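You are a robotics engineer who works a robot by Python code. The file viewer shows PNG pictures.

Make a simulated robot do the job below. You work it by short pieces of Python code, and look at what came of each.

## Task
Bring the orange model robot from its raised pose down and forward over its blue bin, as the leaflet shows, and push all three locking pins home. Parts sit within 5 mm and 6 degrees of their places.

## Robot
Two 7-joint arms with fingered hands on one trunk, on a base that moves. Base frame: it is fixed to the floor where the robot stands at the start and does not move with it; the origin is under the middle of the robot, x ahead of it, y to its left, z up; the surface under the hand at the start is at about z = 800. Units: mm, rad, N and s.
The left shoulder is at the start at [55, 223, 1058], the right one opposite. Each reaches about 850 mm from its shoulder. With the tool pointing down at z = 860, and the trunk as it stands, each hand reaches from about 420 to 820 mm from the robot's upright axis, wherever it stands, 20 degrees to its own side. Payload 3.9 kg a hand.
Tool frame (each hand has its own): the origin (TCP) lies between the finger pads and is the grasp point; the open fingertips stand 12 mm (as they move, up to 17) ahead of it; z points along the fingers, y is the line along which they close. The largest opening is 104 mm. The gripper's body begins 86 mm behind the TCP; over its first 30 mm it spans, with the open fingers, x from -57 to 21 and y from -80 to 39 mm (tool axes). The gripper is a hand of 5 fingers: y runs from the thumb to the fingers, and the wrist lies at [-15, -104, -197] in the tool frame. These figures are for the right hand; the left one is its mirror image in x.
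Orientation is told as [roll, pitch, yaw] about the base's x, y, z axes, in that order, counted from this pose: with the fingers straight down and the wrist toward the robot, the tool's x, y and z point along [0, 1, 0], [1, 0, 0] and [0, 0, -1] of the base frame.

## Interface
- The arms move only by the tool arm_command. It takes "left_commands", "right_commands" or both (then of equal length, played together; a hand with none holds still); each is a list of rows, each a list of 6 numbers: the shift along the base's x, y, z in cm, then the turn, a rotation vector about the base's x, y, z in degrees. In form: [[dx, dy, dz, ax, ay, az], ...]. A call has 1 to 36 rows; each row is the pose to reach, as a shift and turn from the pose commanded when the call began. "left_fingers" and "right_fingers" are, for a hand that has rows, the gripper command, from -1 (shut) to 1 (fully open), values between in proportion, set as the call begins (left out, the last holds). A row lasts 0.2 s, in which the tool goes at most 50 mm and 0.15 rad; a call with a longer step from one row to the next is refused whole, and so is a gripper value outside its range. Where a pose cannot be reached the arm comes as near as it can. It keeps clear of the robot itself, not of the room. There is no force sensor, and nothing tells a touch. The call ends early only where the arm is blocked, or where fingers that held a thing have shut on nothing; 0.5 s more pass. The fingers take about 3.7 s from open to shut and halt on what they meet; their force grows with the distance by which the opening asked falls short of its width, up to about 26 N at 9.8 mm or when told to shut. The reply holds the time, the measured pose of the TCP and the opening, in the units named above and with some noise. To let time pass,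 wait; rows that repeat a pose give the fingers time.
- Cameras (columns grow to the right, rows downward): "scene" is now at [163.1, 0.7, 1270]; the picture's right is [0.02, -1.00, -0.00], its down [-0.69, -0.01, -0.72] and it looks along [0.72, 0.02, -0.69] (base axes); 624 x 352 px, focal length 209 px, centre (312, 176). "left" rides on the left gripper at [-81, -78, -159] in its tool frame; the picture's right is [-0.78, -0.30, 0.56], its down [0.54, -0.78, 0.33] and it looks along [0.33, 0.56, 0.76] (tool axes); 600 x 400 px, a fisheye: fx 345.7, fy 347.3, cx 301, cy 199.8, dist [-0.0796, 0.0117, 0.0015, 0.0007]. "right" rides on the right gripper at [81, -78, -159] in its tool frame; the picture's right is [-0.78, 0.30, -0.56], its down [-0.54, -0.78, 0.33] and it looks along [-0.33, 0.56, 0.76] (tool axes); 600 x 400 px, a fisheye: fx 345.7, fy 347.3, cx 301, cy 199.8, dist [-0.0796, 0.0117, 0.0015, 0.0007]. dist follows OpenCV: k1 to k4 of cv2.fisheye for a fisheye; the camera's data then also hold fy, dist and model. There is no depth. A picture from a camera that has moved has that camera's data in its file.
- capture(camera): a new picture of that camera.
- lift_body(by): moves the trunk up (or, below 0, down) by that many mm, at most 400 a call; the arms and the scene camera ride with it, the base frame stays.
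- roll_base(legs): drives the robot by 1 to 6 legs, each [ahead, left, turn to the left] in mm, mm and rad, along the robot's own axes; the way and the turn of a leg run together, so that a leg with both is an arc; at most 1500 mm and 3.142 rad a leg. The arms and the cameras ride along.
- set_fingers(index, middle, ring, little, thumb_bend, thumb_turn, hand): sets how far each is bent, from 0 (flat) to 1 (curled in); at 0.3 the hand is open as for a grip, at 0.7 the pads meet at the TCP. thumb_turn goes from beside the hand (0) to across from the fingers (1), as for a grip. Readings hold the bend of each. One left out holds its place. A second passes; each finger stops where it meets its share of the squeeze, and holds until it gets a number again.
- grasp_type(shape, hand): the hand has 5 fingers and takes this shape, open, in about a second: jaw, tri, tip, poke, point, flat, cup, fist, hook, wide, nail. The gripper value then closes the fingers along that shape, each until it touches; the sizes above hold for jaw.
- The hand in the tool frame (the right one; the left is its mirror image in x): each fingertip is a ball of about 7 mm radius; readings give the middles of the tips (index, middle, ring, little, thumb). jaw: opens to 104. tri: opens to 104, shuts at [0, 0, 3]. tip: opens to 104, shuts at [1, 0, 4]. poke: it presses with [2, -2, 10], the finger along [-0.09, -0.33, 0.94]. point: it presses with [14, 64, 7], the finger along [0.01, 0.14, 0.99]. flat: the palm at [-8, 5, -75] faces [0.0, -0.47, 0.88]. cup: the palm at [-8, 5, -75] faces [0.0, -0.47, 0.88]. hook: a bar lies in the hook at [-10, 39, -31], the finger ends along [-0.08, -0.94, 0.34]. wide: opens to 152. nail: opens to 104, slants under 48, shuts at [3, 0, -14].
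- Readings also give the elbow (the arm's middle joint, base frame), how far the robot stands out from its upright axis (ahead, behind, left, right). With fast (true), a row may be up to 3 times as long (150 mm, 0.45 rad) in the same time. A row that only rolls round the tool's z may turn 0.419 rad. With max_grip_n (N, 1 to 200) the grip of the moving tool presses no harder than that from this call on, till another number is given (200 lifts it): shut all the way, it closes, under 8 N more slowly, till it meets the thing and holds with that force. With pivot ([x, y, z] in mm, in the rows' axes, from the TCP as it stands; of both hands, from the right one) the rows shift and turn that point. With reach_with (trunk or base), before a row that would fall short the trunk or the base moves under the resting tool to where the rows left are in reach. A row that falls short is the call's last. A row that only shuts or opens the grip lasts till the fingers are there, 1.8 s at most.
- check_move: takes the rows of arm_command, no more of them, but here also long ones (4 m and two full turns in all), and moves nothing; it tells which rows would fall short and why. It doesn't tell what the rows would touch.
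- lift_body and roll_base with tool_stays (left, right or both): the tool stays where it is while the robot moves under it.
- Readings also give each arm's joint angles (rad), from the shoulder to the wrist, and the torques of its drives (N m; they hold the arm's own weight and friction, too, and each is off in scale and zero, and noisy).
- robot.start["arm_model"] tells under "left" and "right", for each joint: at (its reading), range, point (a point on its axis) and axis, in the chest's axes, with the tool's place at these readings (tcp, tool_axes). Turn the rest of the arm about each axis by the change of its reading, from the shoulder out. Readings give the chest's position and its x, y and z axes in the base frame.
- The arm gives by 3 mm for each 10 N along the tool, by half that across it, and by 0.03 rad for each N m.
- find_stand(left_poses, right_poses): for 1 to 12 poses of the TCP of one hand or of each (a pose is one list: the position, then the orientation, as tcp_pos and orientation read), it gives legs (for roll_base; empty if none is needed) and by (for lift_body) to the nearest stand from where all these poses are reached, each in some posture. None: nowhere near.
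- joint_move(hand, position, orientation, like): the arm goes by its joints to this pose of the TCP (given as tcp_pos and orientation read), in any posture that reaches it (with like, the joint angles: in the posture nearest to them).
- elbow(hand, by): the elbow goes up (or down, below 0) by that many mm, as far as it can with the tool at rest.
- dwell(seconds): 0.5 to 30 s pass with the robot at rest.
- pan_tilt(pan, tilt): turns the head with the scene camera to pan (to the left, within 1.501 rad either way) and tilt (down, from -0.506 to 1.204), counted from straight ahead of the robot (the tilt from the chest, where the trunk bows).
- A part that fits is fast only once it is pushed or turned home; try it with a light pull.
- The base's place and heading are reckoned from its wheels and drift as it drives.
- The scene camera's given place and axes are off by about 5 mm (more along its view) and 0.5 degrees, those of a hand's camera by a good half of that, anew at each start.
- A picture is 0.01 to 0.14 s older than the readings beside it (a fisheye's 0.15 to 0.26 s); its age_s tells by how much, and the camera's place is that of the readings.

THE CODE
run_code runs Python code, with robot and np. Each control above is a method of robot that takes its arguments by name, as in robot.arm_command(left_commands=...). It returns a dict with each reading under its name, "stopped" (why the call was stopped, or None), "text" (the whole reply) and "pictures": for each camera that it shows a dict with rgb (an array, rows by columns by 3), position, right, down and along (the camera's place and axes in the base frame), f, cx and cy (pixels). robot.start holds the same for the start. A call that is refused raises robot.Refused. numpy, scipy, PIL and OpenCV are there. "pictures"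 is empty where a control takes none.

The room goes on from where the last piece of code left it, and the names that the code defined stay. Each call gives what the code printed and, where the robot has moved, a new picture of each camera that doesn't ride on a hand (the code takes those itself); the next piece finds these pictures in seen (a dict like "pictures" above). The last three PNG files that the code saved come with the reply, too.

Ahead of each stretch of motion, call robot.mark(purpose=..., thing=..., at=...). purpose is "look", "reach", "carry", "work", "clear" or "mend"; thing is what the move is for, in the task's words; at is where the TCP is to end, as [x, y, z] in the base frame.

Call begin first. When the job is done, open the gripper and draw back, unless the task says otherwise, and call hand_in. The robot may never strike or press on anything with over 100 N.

Request:
begin()

```text
The code runs in /workdir/runs/start0.
time: 0.0
left_tcp_pos: [590.6, 170.5, 1155.5]
left_orientation: [0.0, 0.001, 0.0]
left_width: 103.7
left_shape: jaw
left_bend: [0.3, 0.3, 0.3, 0.3, 0.3, 0.97]
left_fingertips: [[-6.5, 58.0, 3.1], [11.2, 58.8, 3.6], [27.7, 60.6, 0.5], [42.8, 56.8, -19.8], [0.9, -58.9, 2.0]]
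left_joint angles: [1.861, 0.354, -0.693, 1.316, 0.864, -2.011, 0.576]
left_joint torques: [17.53, 2.04, 6.17, 1.19, -0.53, 0.58, 0.31]
left_elbow: [360.0, 328.1, 1112.7]
right_tcp_pos: [391.8, -269.7, 1150.3]
right_orientation: [0.001, 0.0, -0.001]
right_width: 103.7
right_shape: jaw
right_bend: [0.3, 0.3, 0.3, 0.3, 0.3, 0.97]
right_fingertips: [[6.3, 57.9, 2.7], [-11.3, 58.4, 4.0], [-27.7, 59.2, 0.0], [-42.4, 56.9, -19.2], [-0.2, -59.0, 1.9]]
right_joint angles: [0.187, 2.232, 0.665, 1.995, 2.033, -1.307, 0.768]
right_joint torques: [6.52, 7.36, 5.07, -3.49, -0.7, 0.76, -0.09]
right_elbow: [64.7, -474.1, 1268.4]
trunk travel left (down, up): [-181.0, 210.0]
robot x, y, heading: [2.5, 1.7, -0.002]
stands out: [667.0, 422.0, 403.0, 555.0]
chest position: [17.0, -0.7, 1063.6]
chest axes: [[0.9873, 0.0001, -0.159], [0.0, 1.0, 0.0007], [0.159, -0.0007, 0.9873]]
head pan, tilt: [0.017, 0.606]
at 0 s; pictures: scene
```

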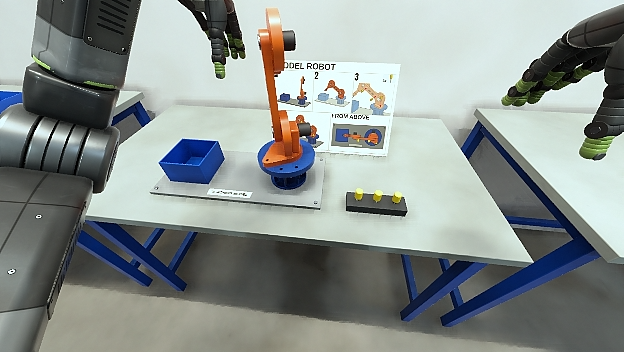

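```python
from PIL import Image
import cv2, json
print(robot.start.keys())
def save(p,name,scale=1):
    im=Image.fromarray(p['rgb'])
    if scale!=1: im=im.resize((int(im.width*scale),int(im.height*scale)),Image.LANCZOS)
    im.save(name)
P={}
for c in ['scene','left','right']:
    r=robot.capture(camera=c)
    P[c]=r['pictures'][c]
    print({k:v for k,v in P[c].items() if k!='rgb'})
    save(P[c],c+'.png',2.5 if c=='scene' else 2)
print(robot.start['arm_model'])
```

```text
dict_keys(['stopped', 'text', 'time', 'left_tcp_pos', 'left_orientation', 'left_width', 'left_shape', 'left_bend', 'left_fingertips', 'left_joint angles', 'left_joint torques', 'left_elbow', 'right_tcp_pos', 'right_orientation', 'right_width', 'right_shape', 'right_bend', 'right_fingertips', 'right_joint angles', 'right_joint torques', 'right_elbow', 'trunk travel left (down, up)', 'robot x, y, heading', 'stands out', 'chest position', 'chest axes', 'head pan, tilt', 'pictures', 'arm_model'])
{'position': array([1.631e+02, 7.000e-01, 1.270e+03]), 'right': array([ 0.0179, -0.9998, -0.0036]), 'down': array([-0.6928, -0.0098, -0.7211]), 'along': array([ 0.7209,  0.0154, -0.6929]), 'f': 209.1, 'cx': 312.0, 'cy': 176.0, 'age_s': 0.043}
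{'position': array([ 511.5,   88. , 1314.6]), 'right': array([-0.2972, -0.7753, -0.5573]), 'down': array([-0.7758,  0.5364, -0.3322]), 'along': array([ 0.5565,  0.3337, -0.7608]), 'f': 345.7, 'cx': 301.0, 'cy': 199.8, 'fy': 347.3, 'dist': array([-0.0796,  0.0117,  0.0015,  0.0007]), 'model': 'fisheye', 'age_s': 0.218}
{'position': array([ 314.7, -187.7, 1309.7]), 'right': array([ 0.295 , -0.7774,  0.5556]), 'down': array([-0.7777, -0.5331, -0.333 ]), 'along': array([ 0.5551, -0.3338, -0.7618]), 'f': 345.7, 'cx': 301.0, 'cy': 199.8, 'fy': 347.3, 'dist': array([-0.0796,  0.0117,  0.0015,  0.0007]), 'model': 'fisheye', 'age_s': 0.216}
{'left': {'at': [1.8607, 0.355, -0.69342, 1.31685, 0.86429, -2.01114, 0.57613], 'range': [[-1.15192, 2.96706], [-0.40143, 2.56563], [-2.56563, 2.56563], [0.03491, 2.51327], [-2.86234, 2.86234], [-2.00713, 2.00713], [-3.00197, 3.00197]], 'point': [[38.4, 154.3, 0.3], [38.4, 223.8, 0.3], [126.7, 258.0, 26.7], [332.5, 325.8, 104.5], [371.0, 287.9, 187.2], [415.8, 186.7, 360.5], [455.4, 186.6, 322.4]], 'axis': [[-0.0001, -1.0, 0.0007], [-0.2873, 0.0007, 0.9578], [-0.8982, -0.3477, -0.2691], [0.4396, -0.7215, -0.5349], [-0.2177, 0.4922, -0.8428], [-0.3774, -0.8388, -0.3923], [-0.7214, 0.0007, 0.6925]], 'slides': [False, False, False, False, False, False, False], 'tcp': [550.3, 171.5, 182.4], 'tool_axes': [[0.0001, 1.0, -0.0008], [0.9872, 0.0, 0.1593], [0.1593, -0.0008, -0.9872]]}, 'right': {'at': [0.18605, 2.23228, 0.66427, 1.99404, 2.03383, -1.30778, 0.76707], 'range': [[-1.15192, 2.96706], [-0.40143, 2.56563], [-2.56563, 2.56563], [0.03491, 2.51327], [-2.86234, 2.86234], [-2.00713, 2.00713], [-3.00197, 3.00197]], 'point': [[38.4, -152.8, 0.6], [38.4, -222.3, 0.6], [27.1, -299.8, 60.0], [14.5, -473.1, 211.0], [82.8, -419.5, 258.2], [220.5, -281.9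, 324.2], [260.2, -281.9, 286.2]], 'axis': [[-0.0001, -1.0, 0.0007], [-0.9825, 0.0, -0.1864], [-0.1146, -0.7887, 0.6041], [-0.7214, 0.4841, 0.4952], [0.6698, 0.6695, 0.3212], [0.4798, -0.7203, 0.501], [0.7214, -0.0011, -0.6925]], 'slides': [False, False, False, False, False, False, False], 'tcp': [355.1, -267.1, 146.2], 'tool_axes': [[0.0012, 1.0, -0.0004], [0.9872, -0.0011, 0.1594], [0.1594, -0.0005, -0.9872]]}}
at 0 s; pictures: scene.png, left.png, right.png
```

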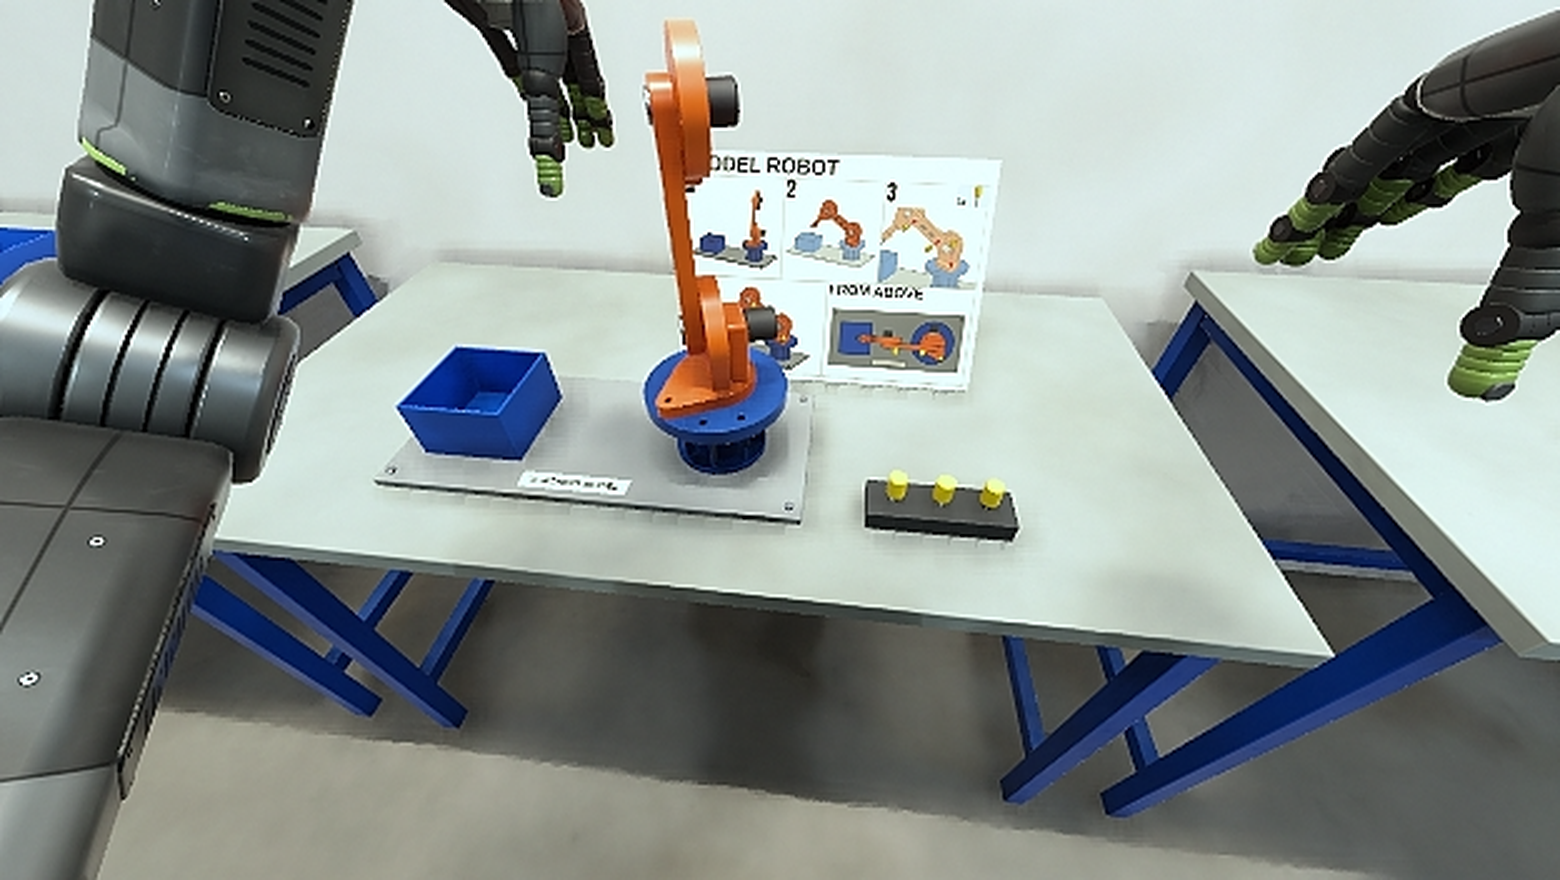

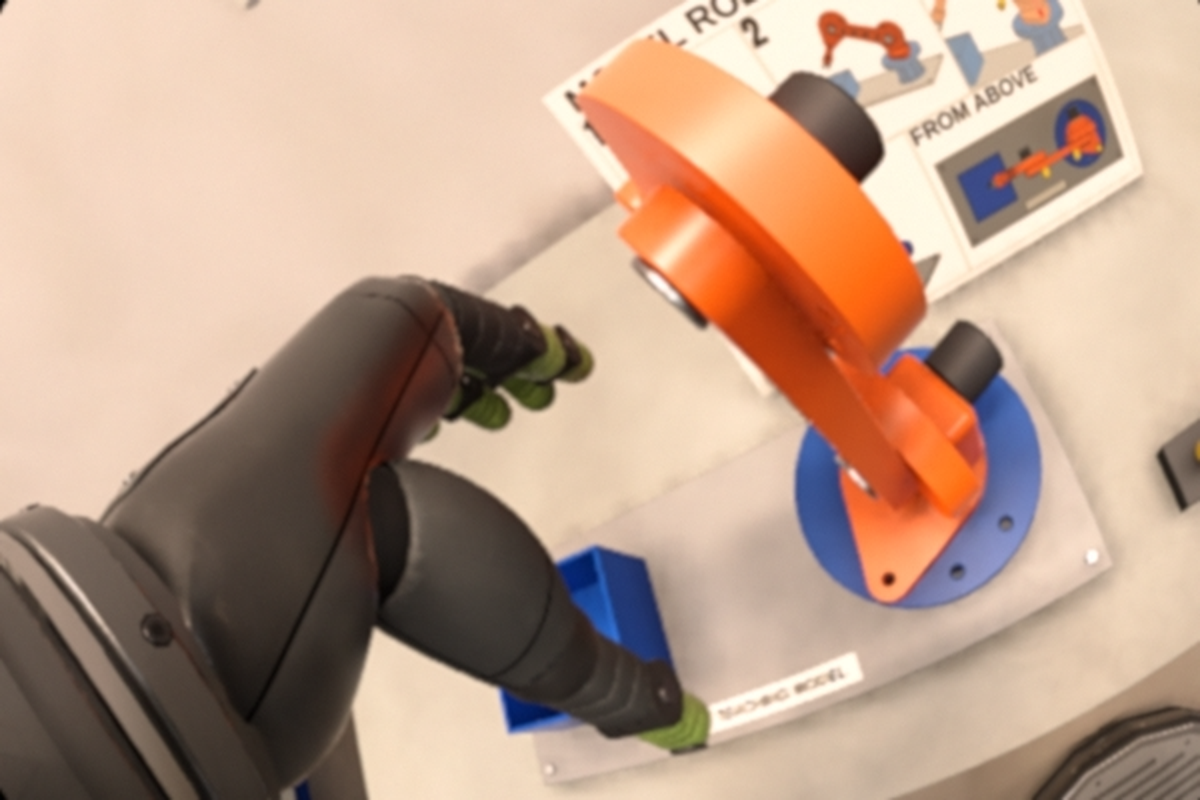

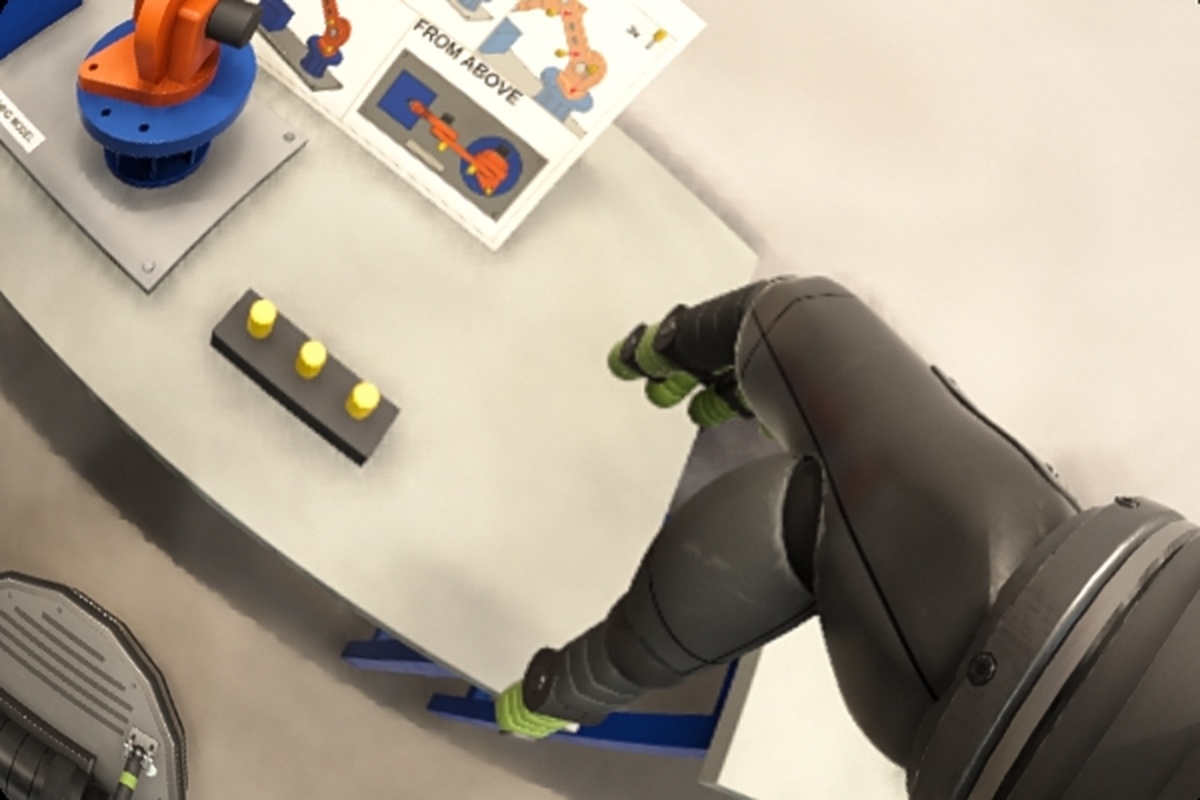

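```python
def cap(c,n=1):
    ims=[]
    for i in range(n):
        p=robot.capture(camera=c)['pictures'][c]
        ims.append(p['rgb'].astype(float))
    p=dict(p); p['rgb']=np.clip(np.mean(ims,0)+0.5,0,255).astype(np.uint8)
    return p
def crop(p,box,name,s=8):
    im=Image.fromarray(p['rgb']).crop(box)
    im=im.resize((int(im.width*s),int(im.height*s)),Image.BICUBIC)
    im.save(name)
P0={c:cap(c,6) for c in ['scene','left','right']}
crop(P0['scene'],(255,50,410,170),'a.png',9)
crop(P0['left'],(340,0,590,160),'b.png',6)
crop(P0['right'],(110,0,370,140),'c.png',6)
```

```text
at 0 s; pictures: a.png, b.png, c.png
```

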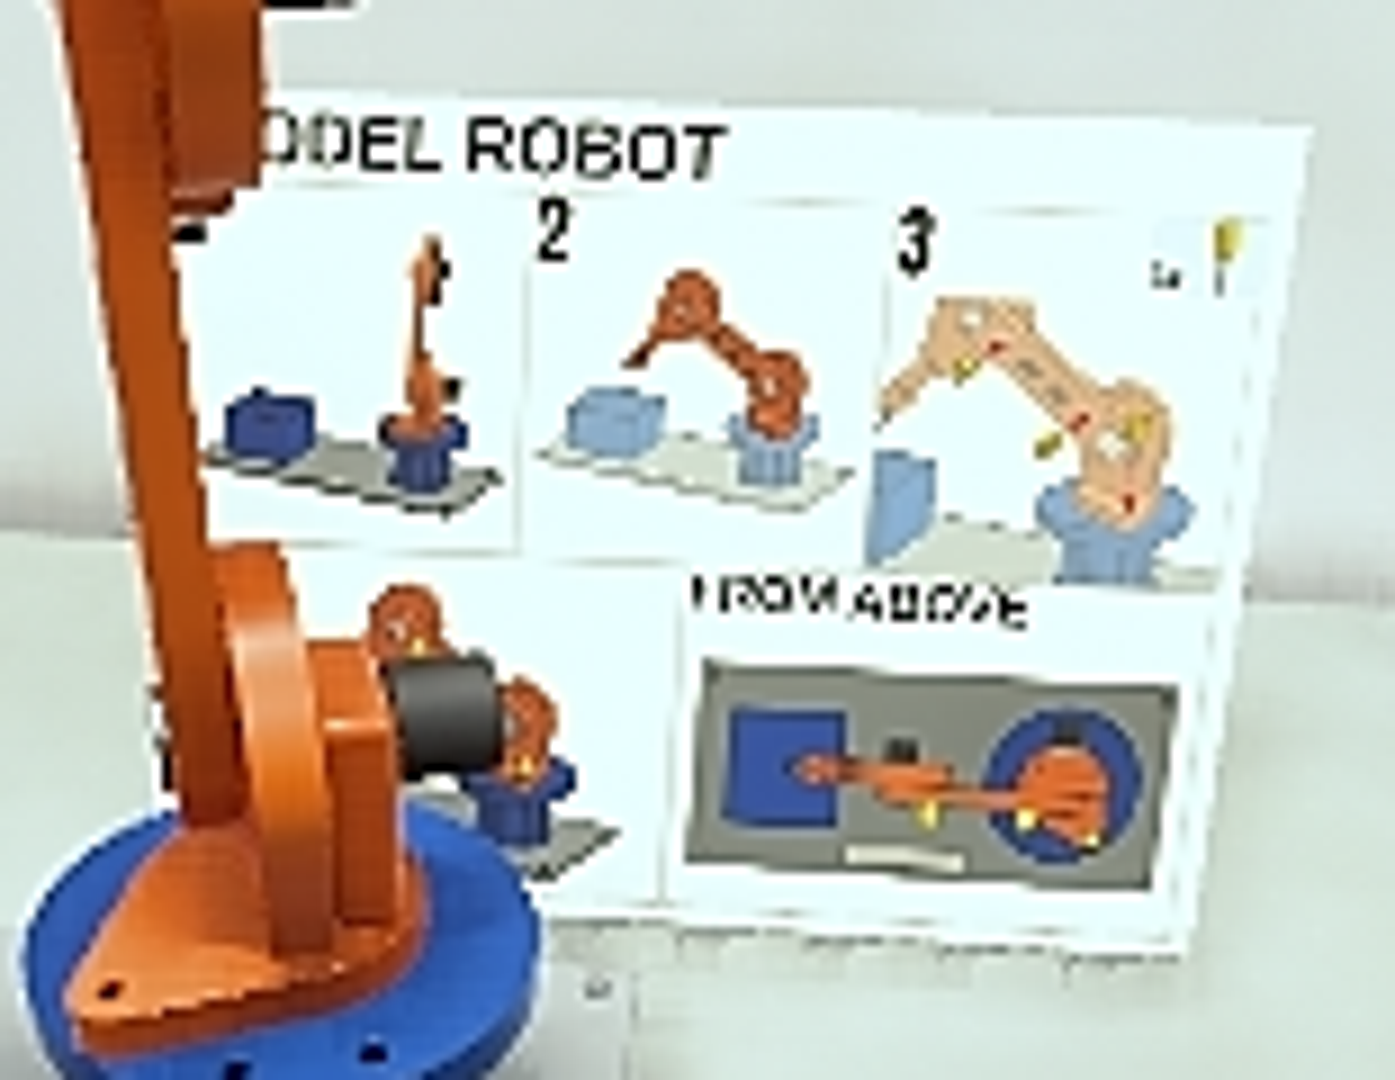

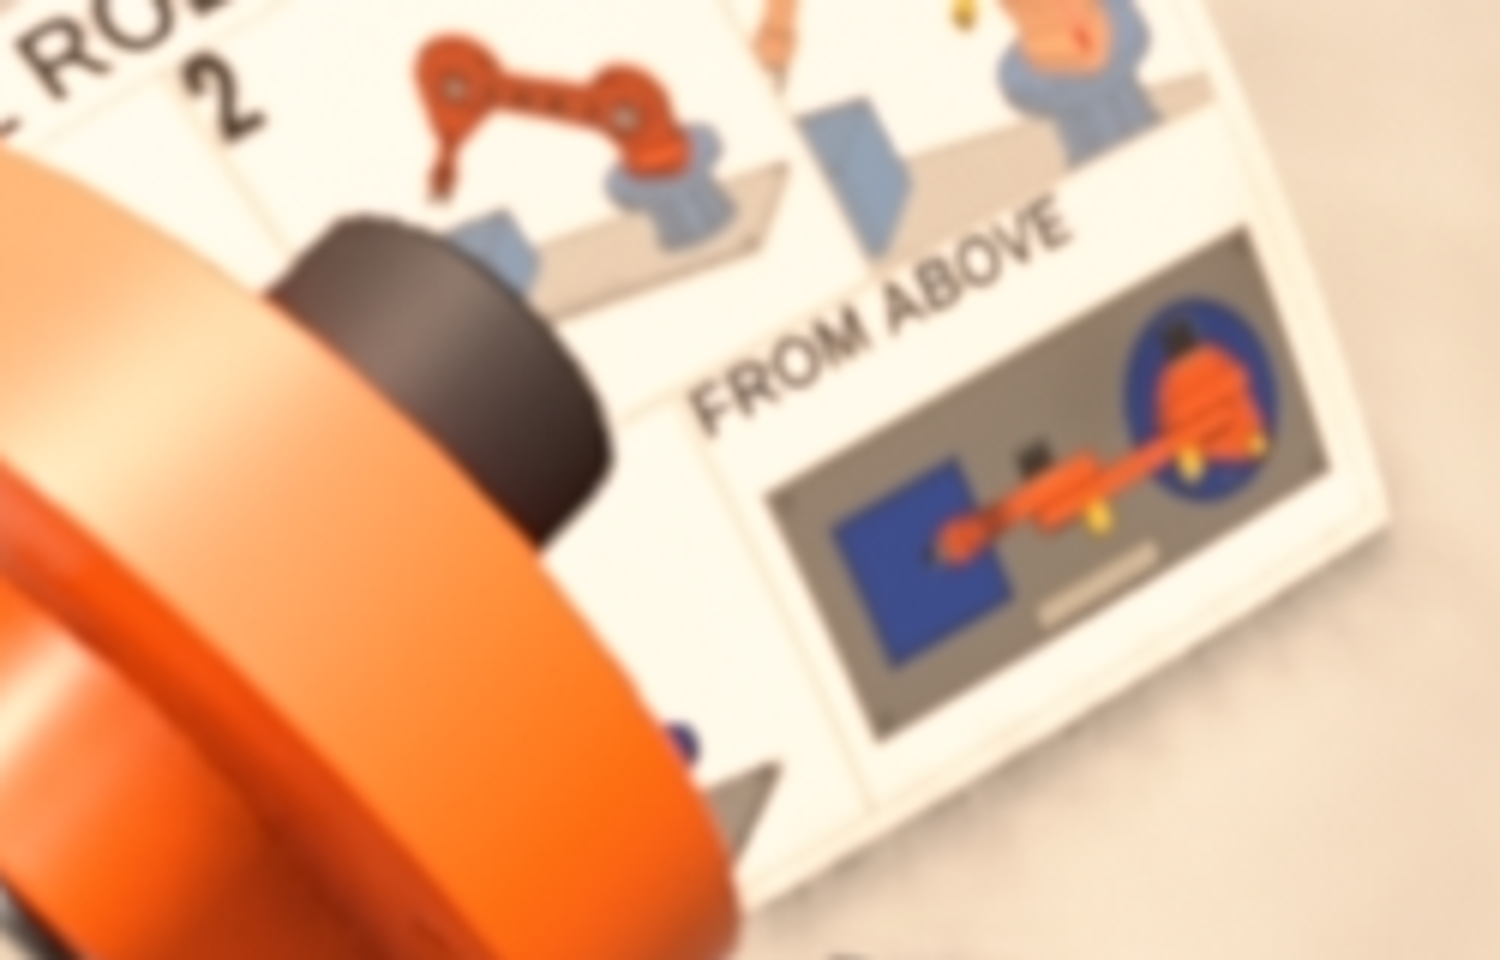

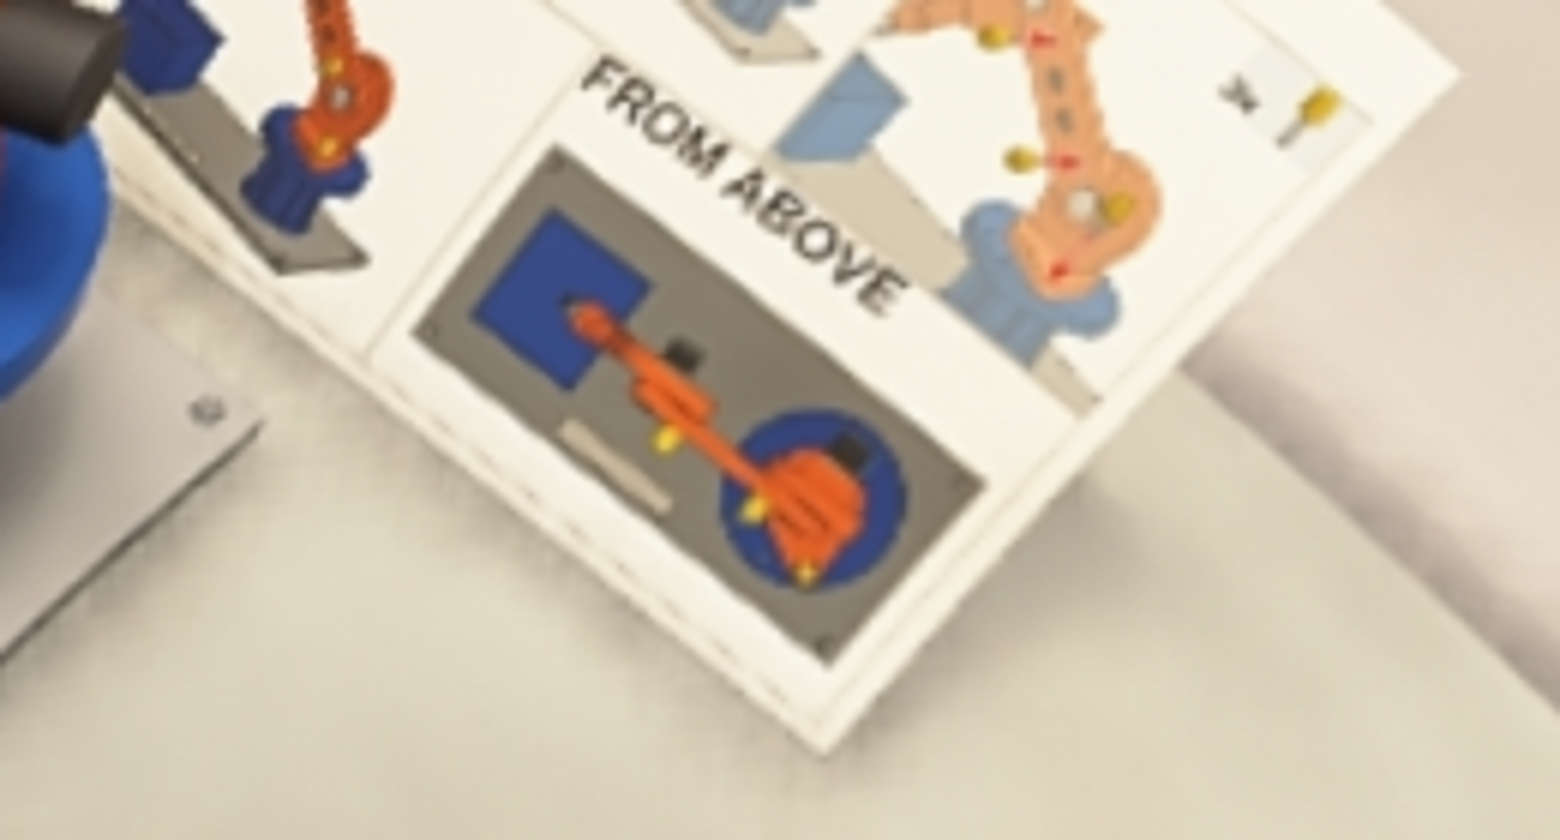

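```python
from scipy.spatial.transform import Rotation as Rot
from scipy.optimize import least_squares
np.set_printoptions(precision=2,suppress=True,linewidth=160)
def camR(p): return np.array([p['right'],p['down'],p['along']],float)
def proj(p,X):
    X=np.atleast_2d(np.array(X,float)); c=(X-p['position'])@camR(p).T
    if p.get('model')=='fisheye':
        r=np.hypot(c[:,0],c[:,1]); th=np.arctan2(r,c[:,2]); k=p['dist']
        td=th*(1+k[0]*th**2+k[1]*th**4+k[2]*th**6+k[3]*th**8)
        s=td/np.maximum(r,1e-9)
        return np.c_[p['f']*c[:,0]*s+p['cx'],p['fy']*c[:,1]*s+p['cy']]
    return np.c_[p['f']*c[:,0]/c[:,2]+p['cx'],p['f']*c[:,1]/c[:,2]+p['cy']]
def ray(p,uv):
    u,v=uv
    if p.get('model')=='fisheye':
        x=(u-p['cx'])/p['f']; y=(v-p['cy'])/p['fy']; td=np.hypot(x,y); th=td; k=p['dist']
        for i in range(30): th=td/(1+k[0]*th**2+k[1]*th**4+k[2]*th**6+k[3]*th**8)
        d=np.array([x/max(td,1e-9)*np.sin(th),y/max(td,1e-9)*np.sin(th),np.cos(th)])
    else:
        d=np.array([(u-p['cx'])/p['f'],(v-p['cy'])/p['f'],1.]); d/=np.linalg.norm(d)
    return camR(p).T@d
def onz(p,uv,z):
    d=ray(p,uv); return p['position']+d*(z-p['position'][2])/d[2]
def onplane(p,uv,p0,n):
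    d=ray(p,uv); return p['position']+d*np.dot(np.array(p0)-p['position'],n)/np.dot(d,n)
def tri(*obs):
    A=np.zeros((3,3));b=np.zeros(3)
    for p,uv in obs:
        d=ray(p,uv); M=np.eye(3)-np.outer(d,d); A+=M; b+=M@p['position']
    X=np.linalg.solve(A,b)
    return X,[ (proj(p,X)[0]-uv).round(1) for p,uv in obs]
from PIL import ImageDraw
def gcrop(p,box,name,s=8,step=10,pts=None,lines=None,gain=None):
    rgb=p['rgb']
    if gain: rgb=np.clip(255*(rgb/255.)**gain,0,255).astype(np.uint8)
    im=Image.fromarray(rgb).crop(box)
    im=im.resize((int(im.width*s),int(im.height*s)),Image.BICUBIC)
    d=ImageDraw.Draw(im,'RGBA')
    if step:
        for u in range((box[0]//step+1)*step,box[2],step):
            d.line([((u-box[0])*s,0),((u-box[0])*s,10)],fill=(0,0,0,255)); d.text(((u-box[0])*s+2,10),str(u),fill=(0,160,0,255))
        for v in range((box[1]//step+1)*step,box[3],step):
            d.line([(0,(v-box[1])*s),(10,(v-box[1])*s)],fill=(0,0,0,255)); d.text((12,(v-box[1])*s-4),str(v),fill=(0,160,0,255))
    if pts is not None:
        for u,v in proj(p,pts):
            x,y=(u-box[0])*s,(v-box[1])*s
            d.line([(x-5,y),(x+5,y)],fill=(0,255,0,255)); d.line([(x,y-5),(x,y+5)],fill=(0,255,0,255))
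    if lines is not None:
        for L in lines:
            q=(proj(p,L)-np.array(box[:2]))*s
            d.line([tuple(a) for a in q],fill=(0,255,255,200),width=1)
    im.save(name)
gcrop(P0['scene'],(220,0,350,200),'a.png',7)
gcrop(P0['left'],(380,140,570,320),'b.png',7)
gcrop(P0['right'],(0,0,210,240),'c.png',6)
```

```text
at 0 s; pictures: a.png, b.png, c.png
```

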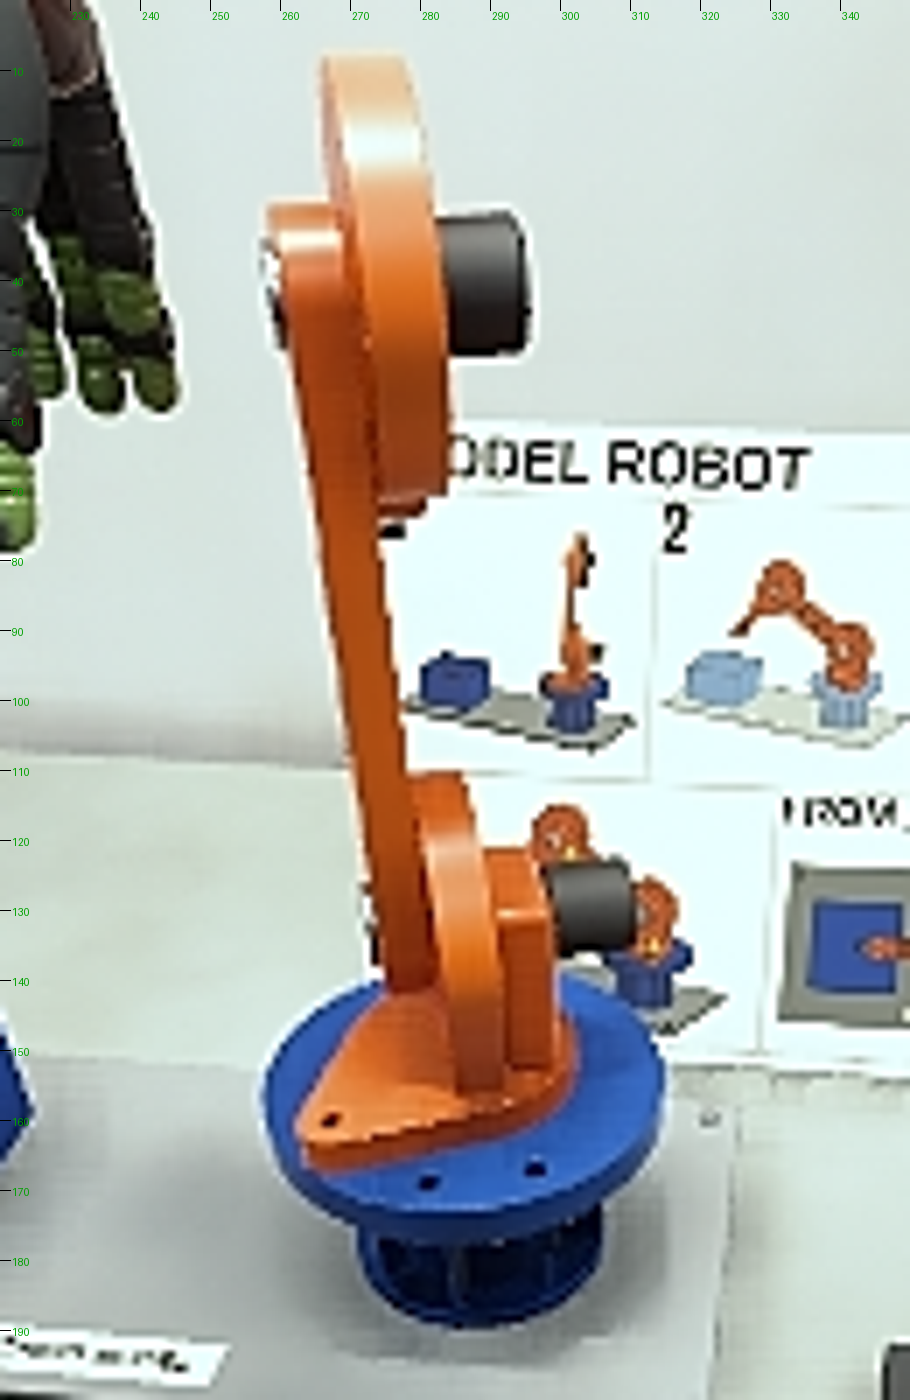

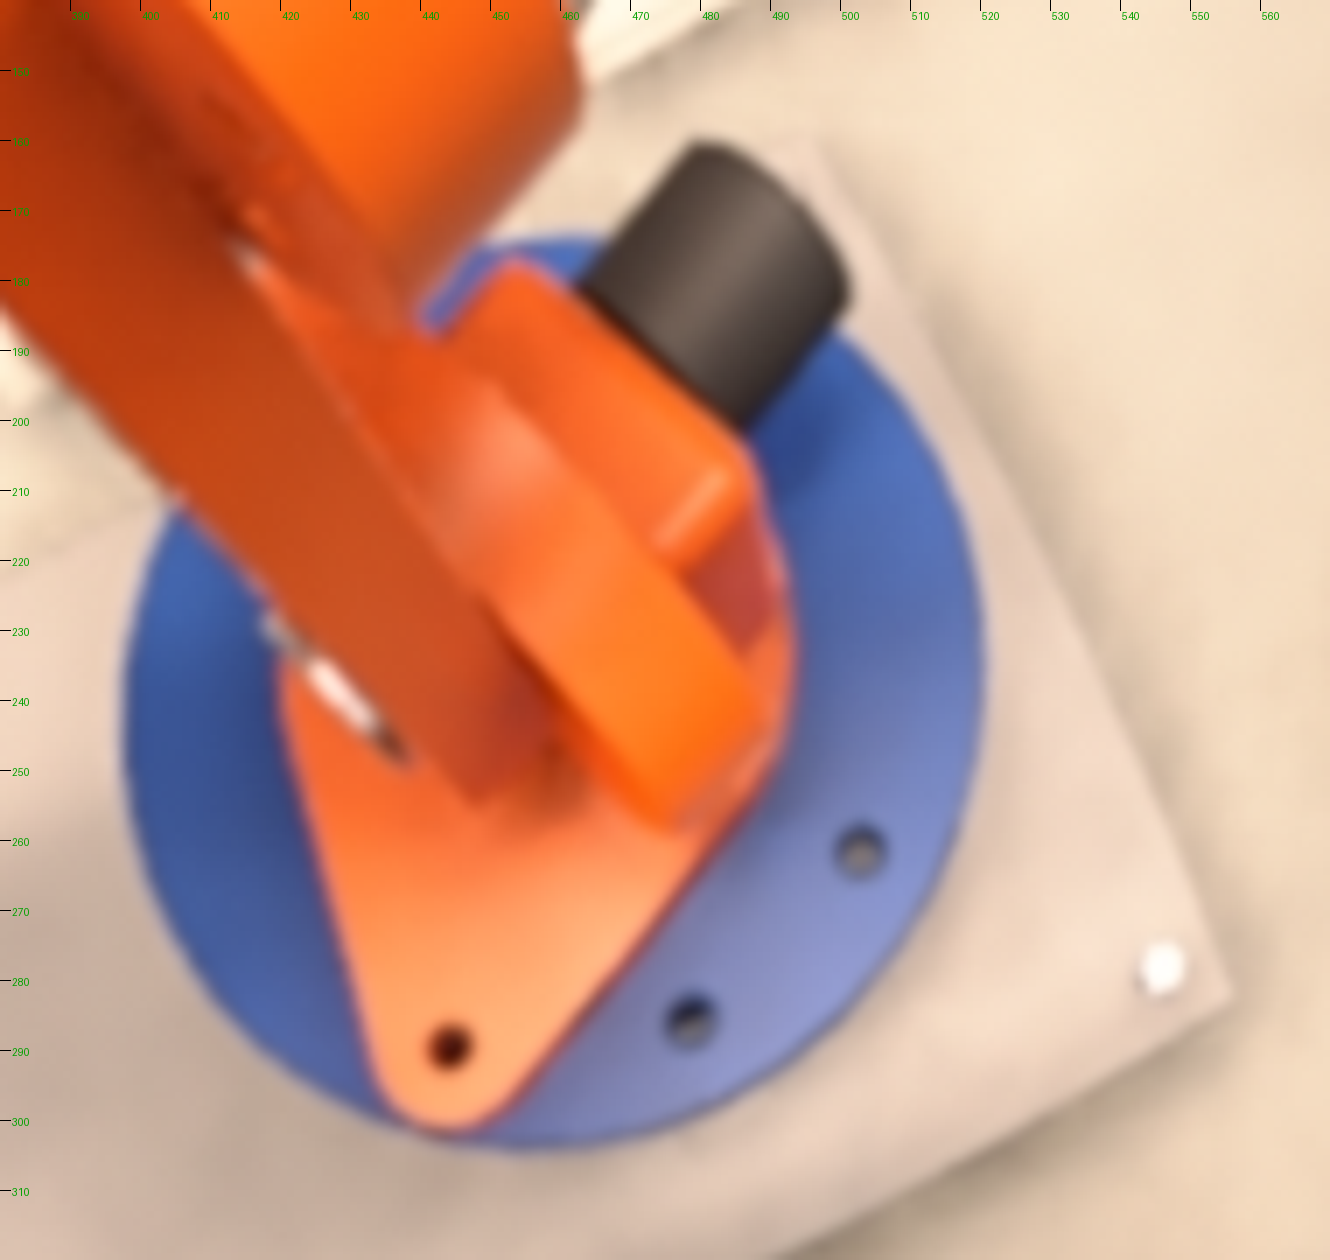

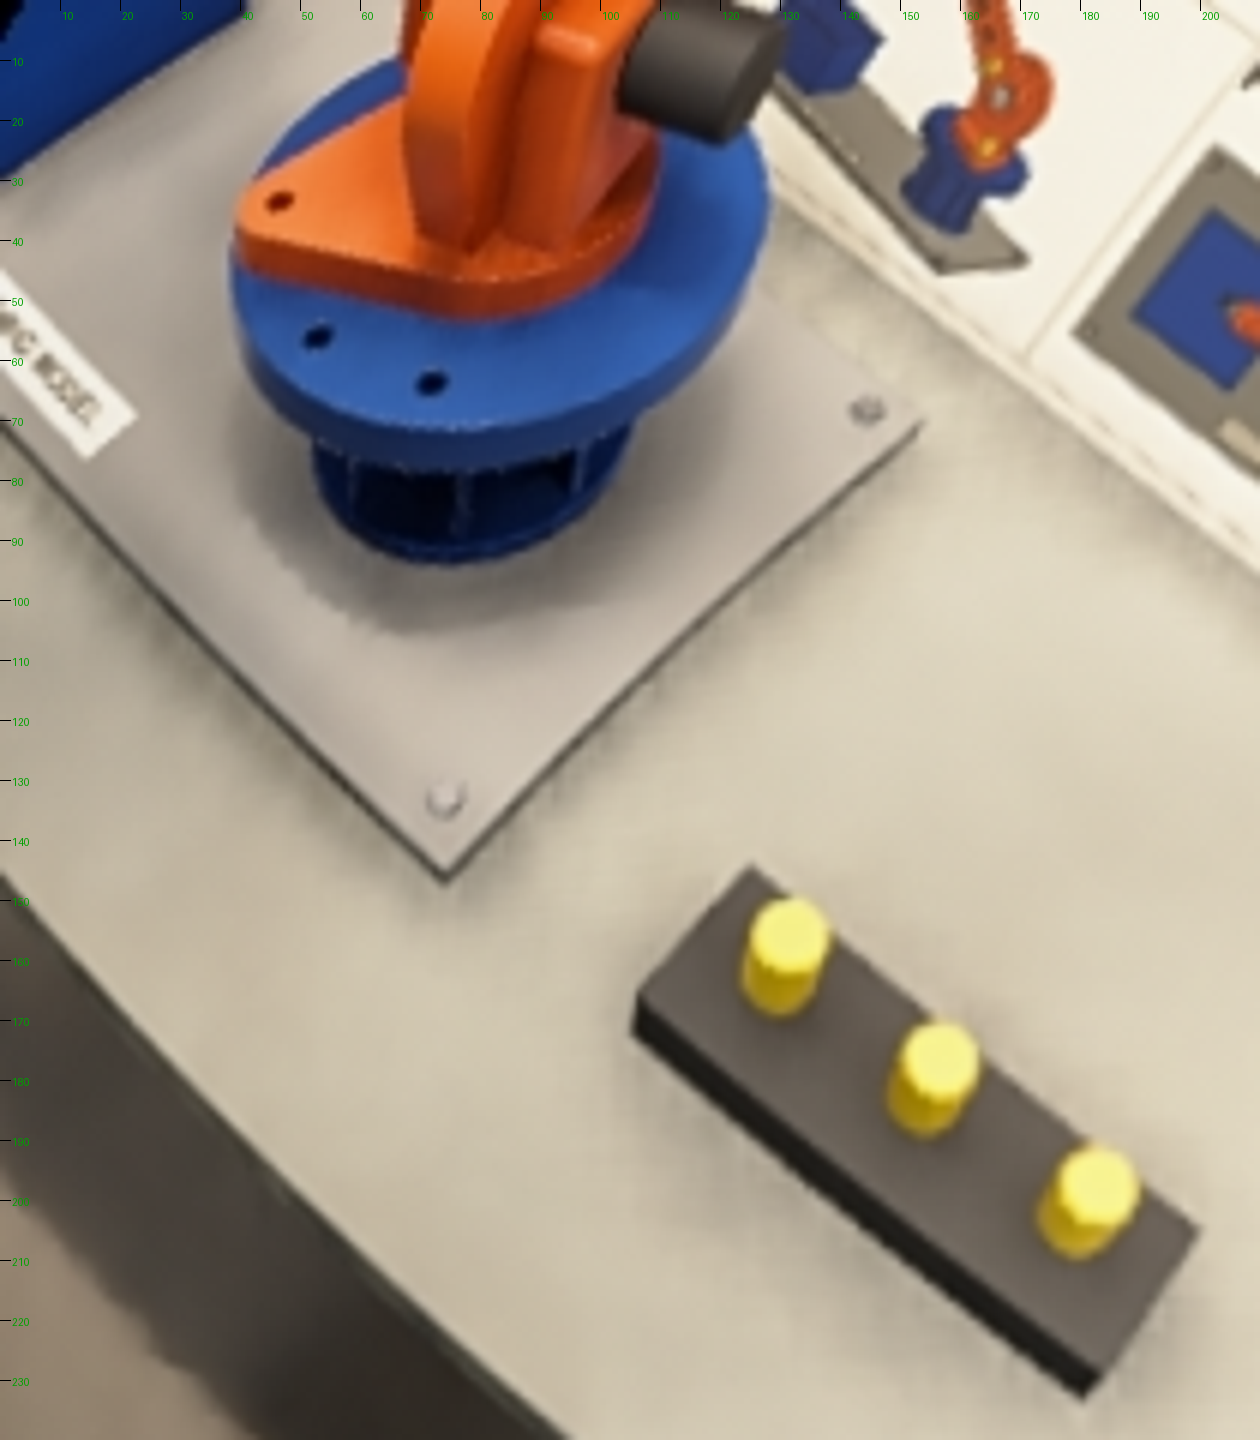

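```python
S,L,R_=P0['scene'],P0['left'],P0['right']
def px(box,s,x,y): return np.array([box[0]+x/s,box[1]+y/s])
s_=lambda x,y:px((220,0),7,x,y); l_=lambda x,y:px((380,140),7,x,y); r_=lambda x,y:px((0,0),6,x,y)
F={'tab':[(S,s_(331,1119)),(L,l_(450,1046)),(R_,r_(280,201))],
'h1':[(S,s_(429,1183)),(L,l_(691,1022)),(R_,r_(318,337))],
'h2':[(S,s_(535,1168)),(L,l_(861,851)),(R_,r_(432,383))],
'screwFR':[(S,np.array([789.5,507])/2.5),(L,l_(1162,967)),(R_,r_(446,797))],
'cornerFR':[(S,np.array([800,520])/2.5),(L,l_(1236,995)),(R_,r_(445,873))],
'screwBR':[(S,s_(709,1118)),(R_,r_(868,408))],
'cornerBR':[(L,l_(812,143)),(R_,r_(924,420))],
'screwFL':[(S,np.array([390.5,470])/2.5),(L,np.array([550,769])/2)],
'pin1':[(S,np.array([899,477])/2.5),(R_,r_(790,932))],
'pin2':[(S,np.array([946,481])/2.5),(R_,r_(940,1058))],
'pin3':[(S,np.array([995,486])/2.5),(R_,r_(1100,1184))],
}
for k,v in F.items(): print(k,*tri(*v))
gcrop(S,(335,175,420,225),'a.png',14,5)
gcrop(S,(140,130,340,220),'b.png',7)
gcrop(L,(260,0,480,220),'c.png',6)
```

```text
tab [582.13 129.52 923.26] [array([-1.4,  0.2]), array([ 2.6, -3. ]), array([-0.5, -0. ])]
h1 [566.32  92.63 906.38] [array([-1.3,  0.1]), array([ 2.2, -3. ]), array([-0.7,  0.4])]
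h2 [574.84  53.42 906.61] [array([-1.2,  0.1]), array([ 1.9, -2.7]), array([-0.6,  0.4])]
screwFR [529.51   1.05 815.93] [array([-1. , -0.2]), array([ 1.1, -2. ]), array([-0.7,  1. ])]
cornerFR [514.57 -11.33 811.35] [array([-0.7, -0. ]), array([ 0.9, -1.7]), array([-0.7,  0.5])]
screwBR [714.07 -18.08 819.97] [array([-0.4, -0.5]), array([-0.1,  1.1])]
cornerBR [729.85 -29.1  810.38] [array([ 0.1, -1.9]), array([-1.5,  0.5])]
screwFL [572.02 471.14 823.79] [array([-2.1, -0.4]), array([ 2.4, -1.2])]
pin1 [ 533.8  -114.5   863.76] [array([-0.5, -0.6]), array([0.1, 1.3])]
pin2 [ 530.19 -163.23  861.94] [array([-0.4, -0.5]), array([0.1, 1.1])]
pin3 [ 526.85 -213.29  859.37] [array([-0.6, -0.6]), array([0.1, 1.5])]
at 0 s; pictures: a.png, b.png, c.png
```

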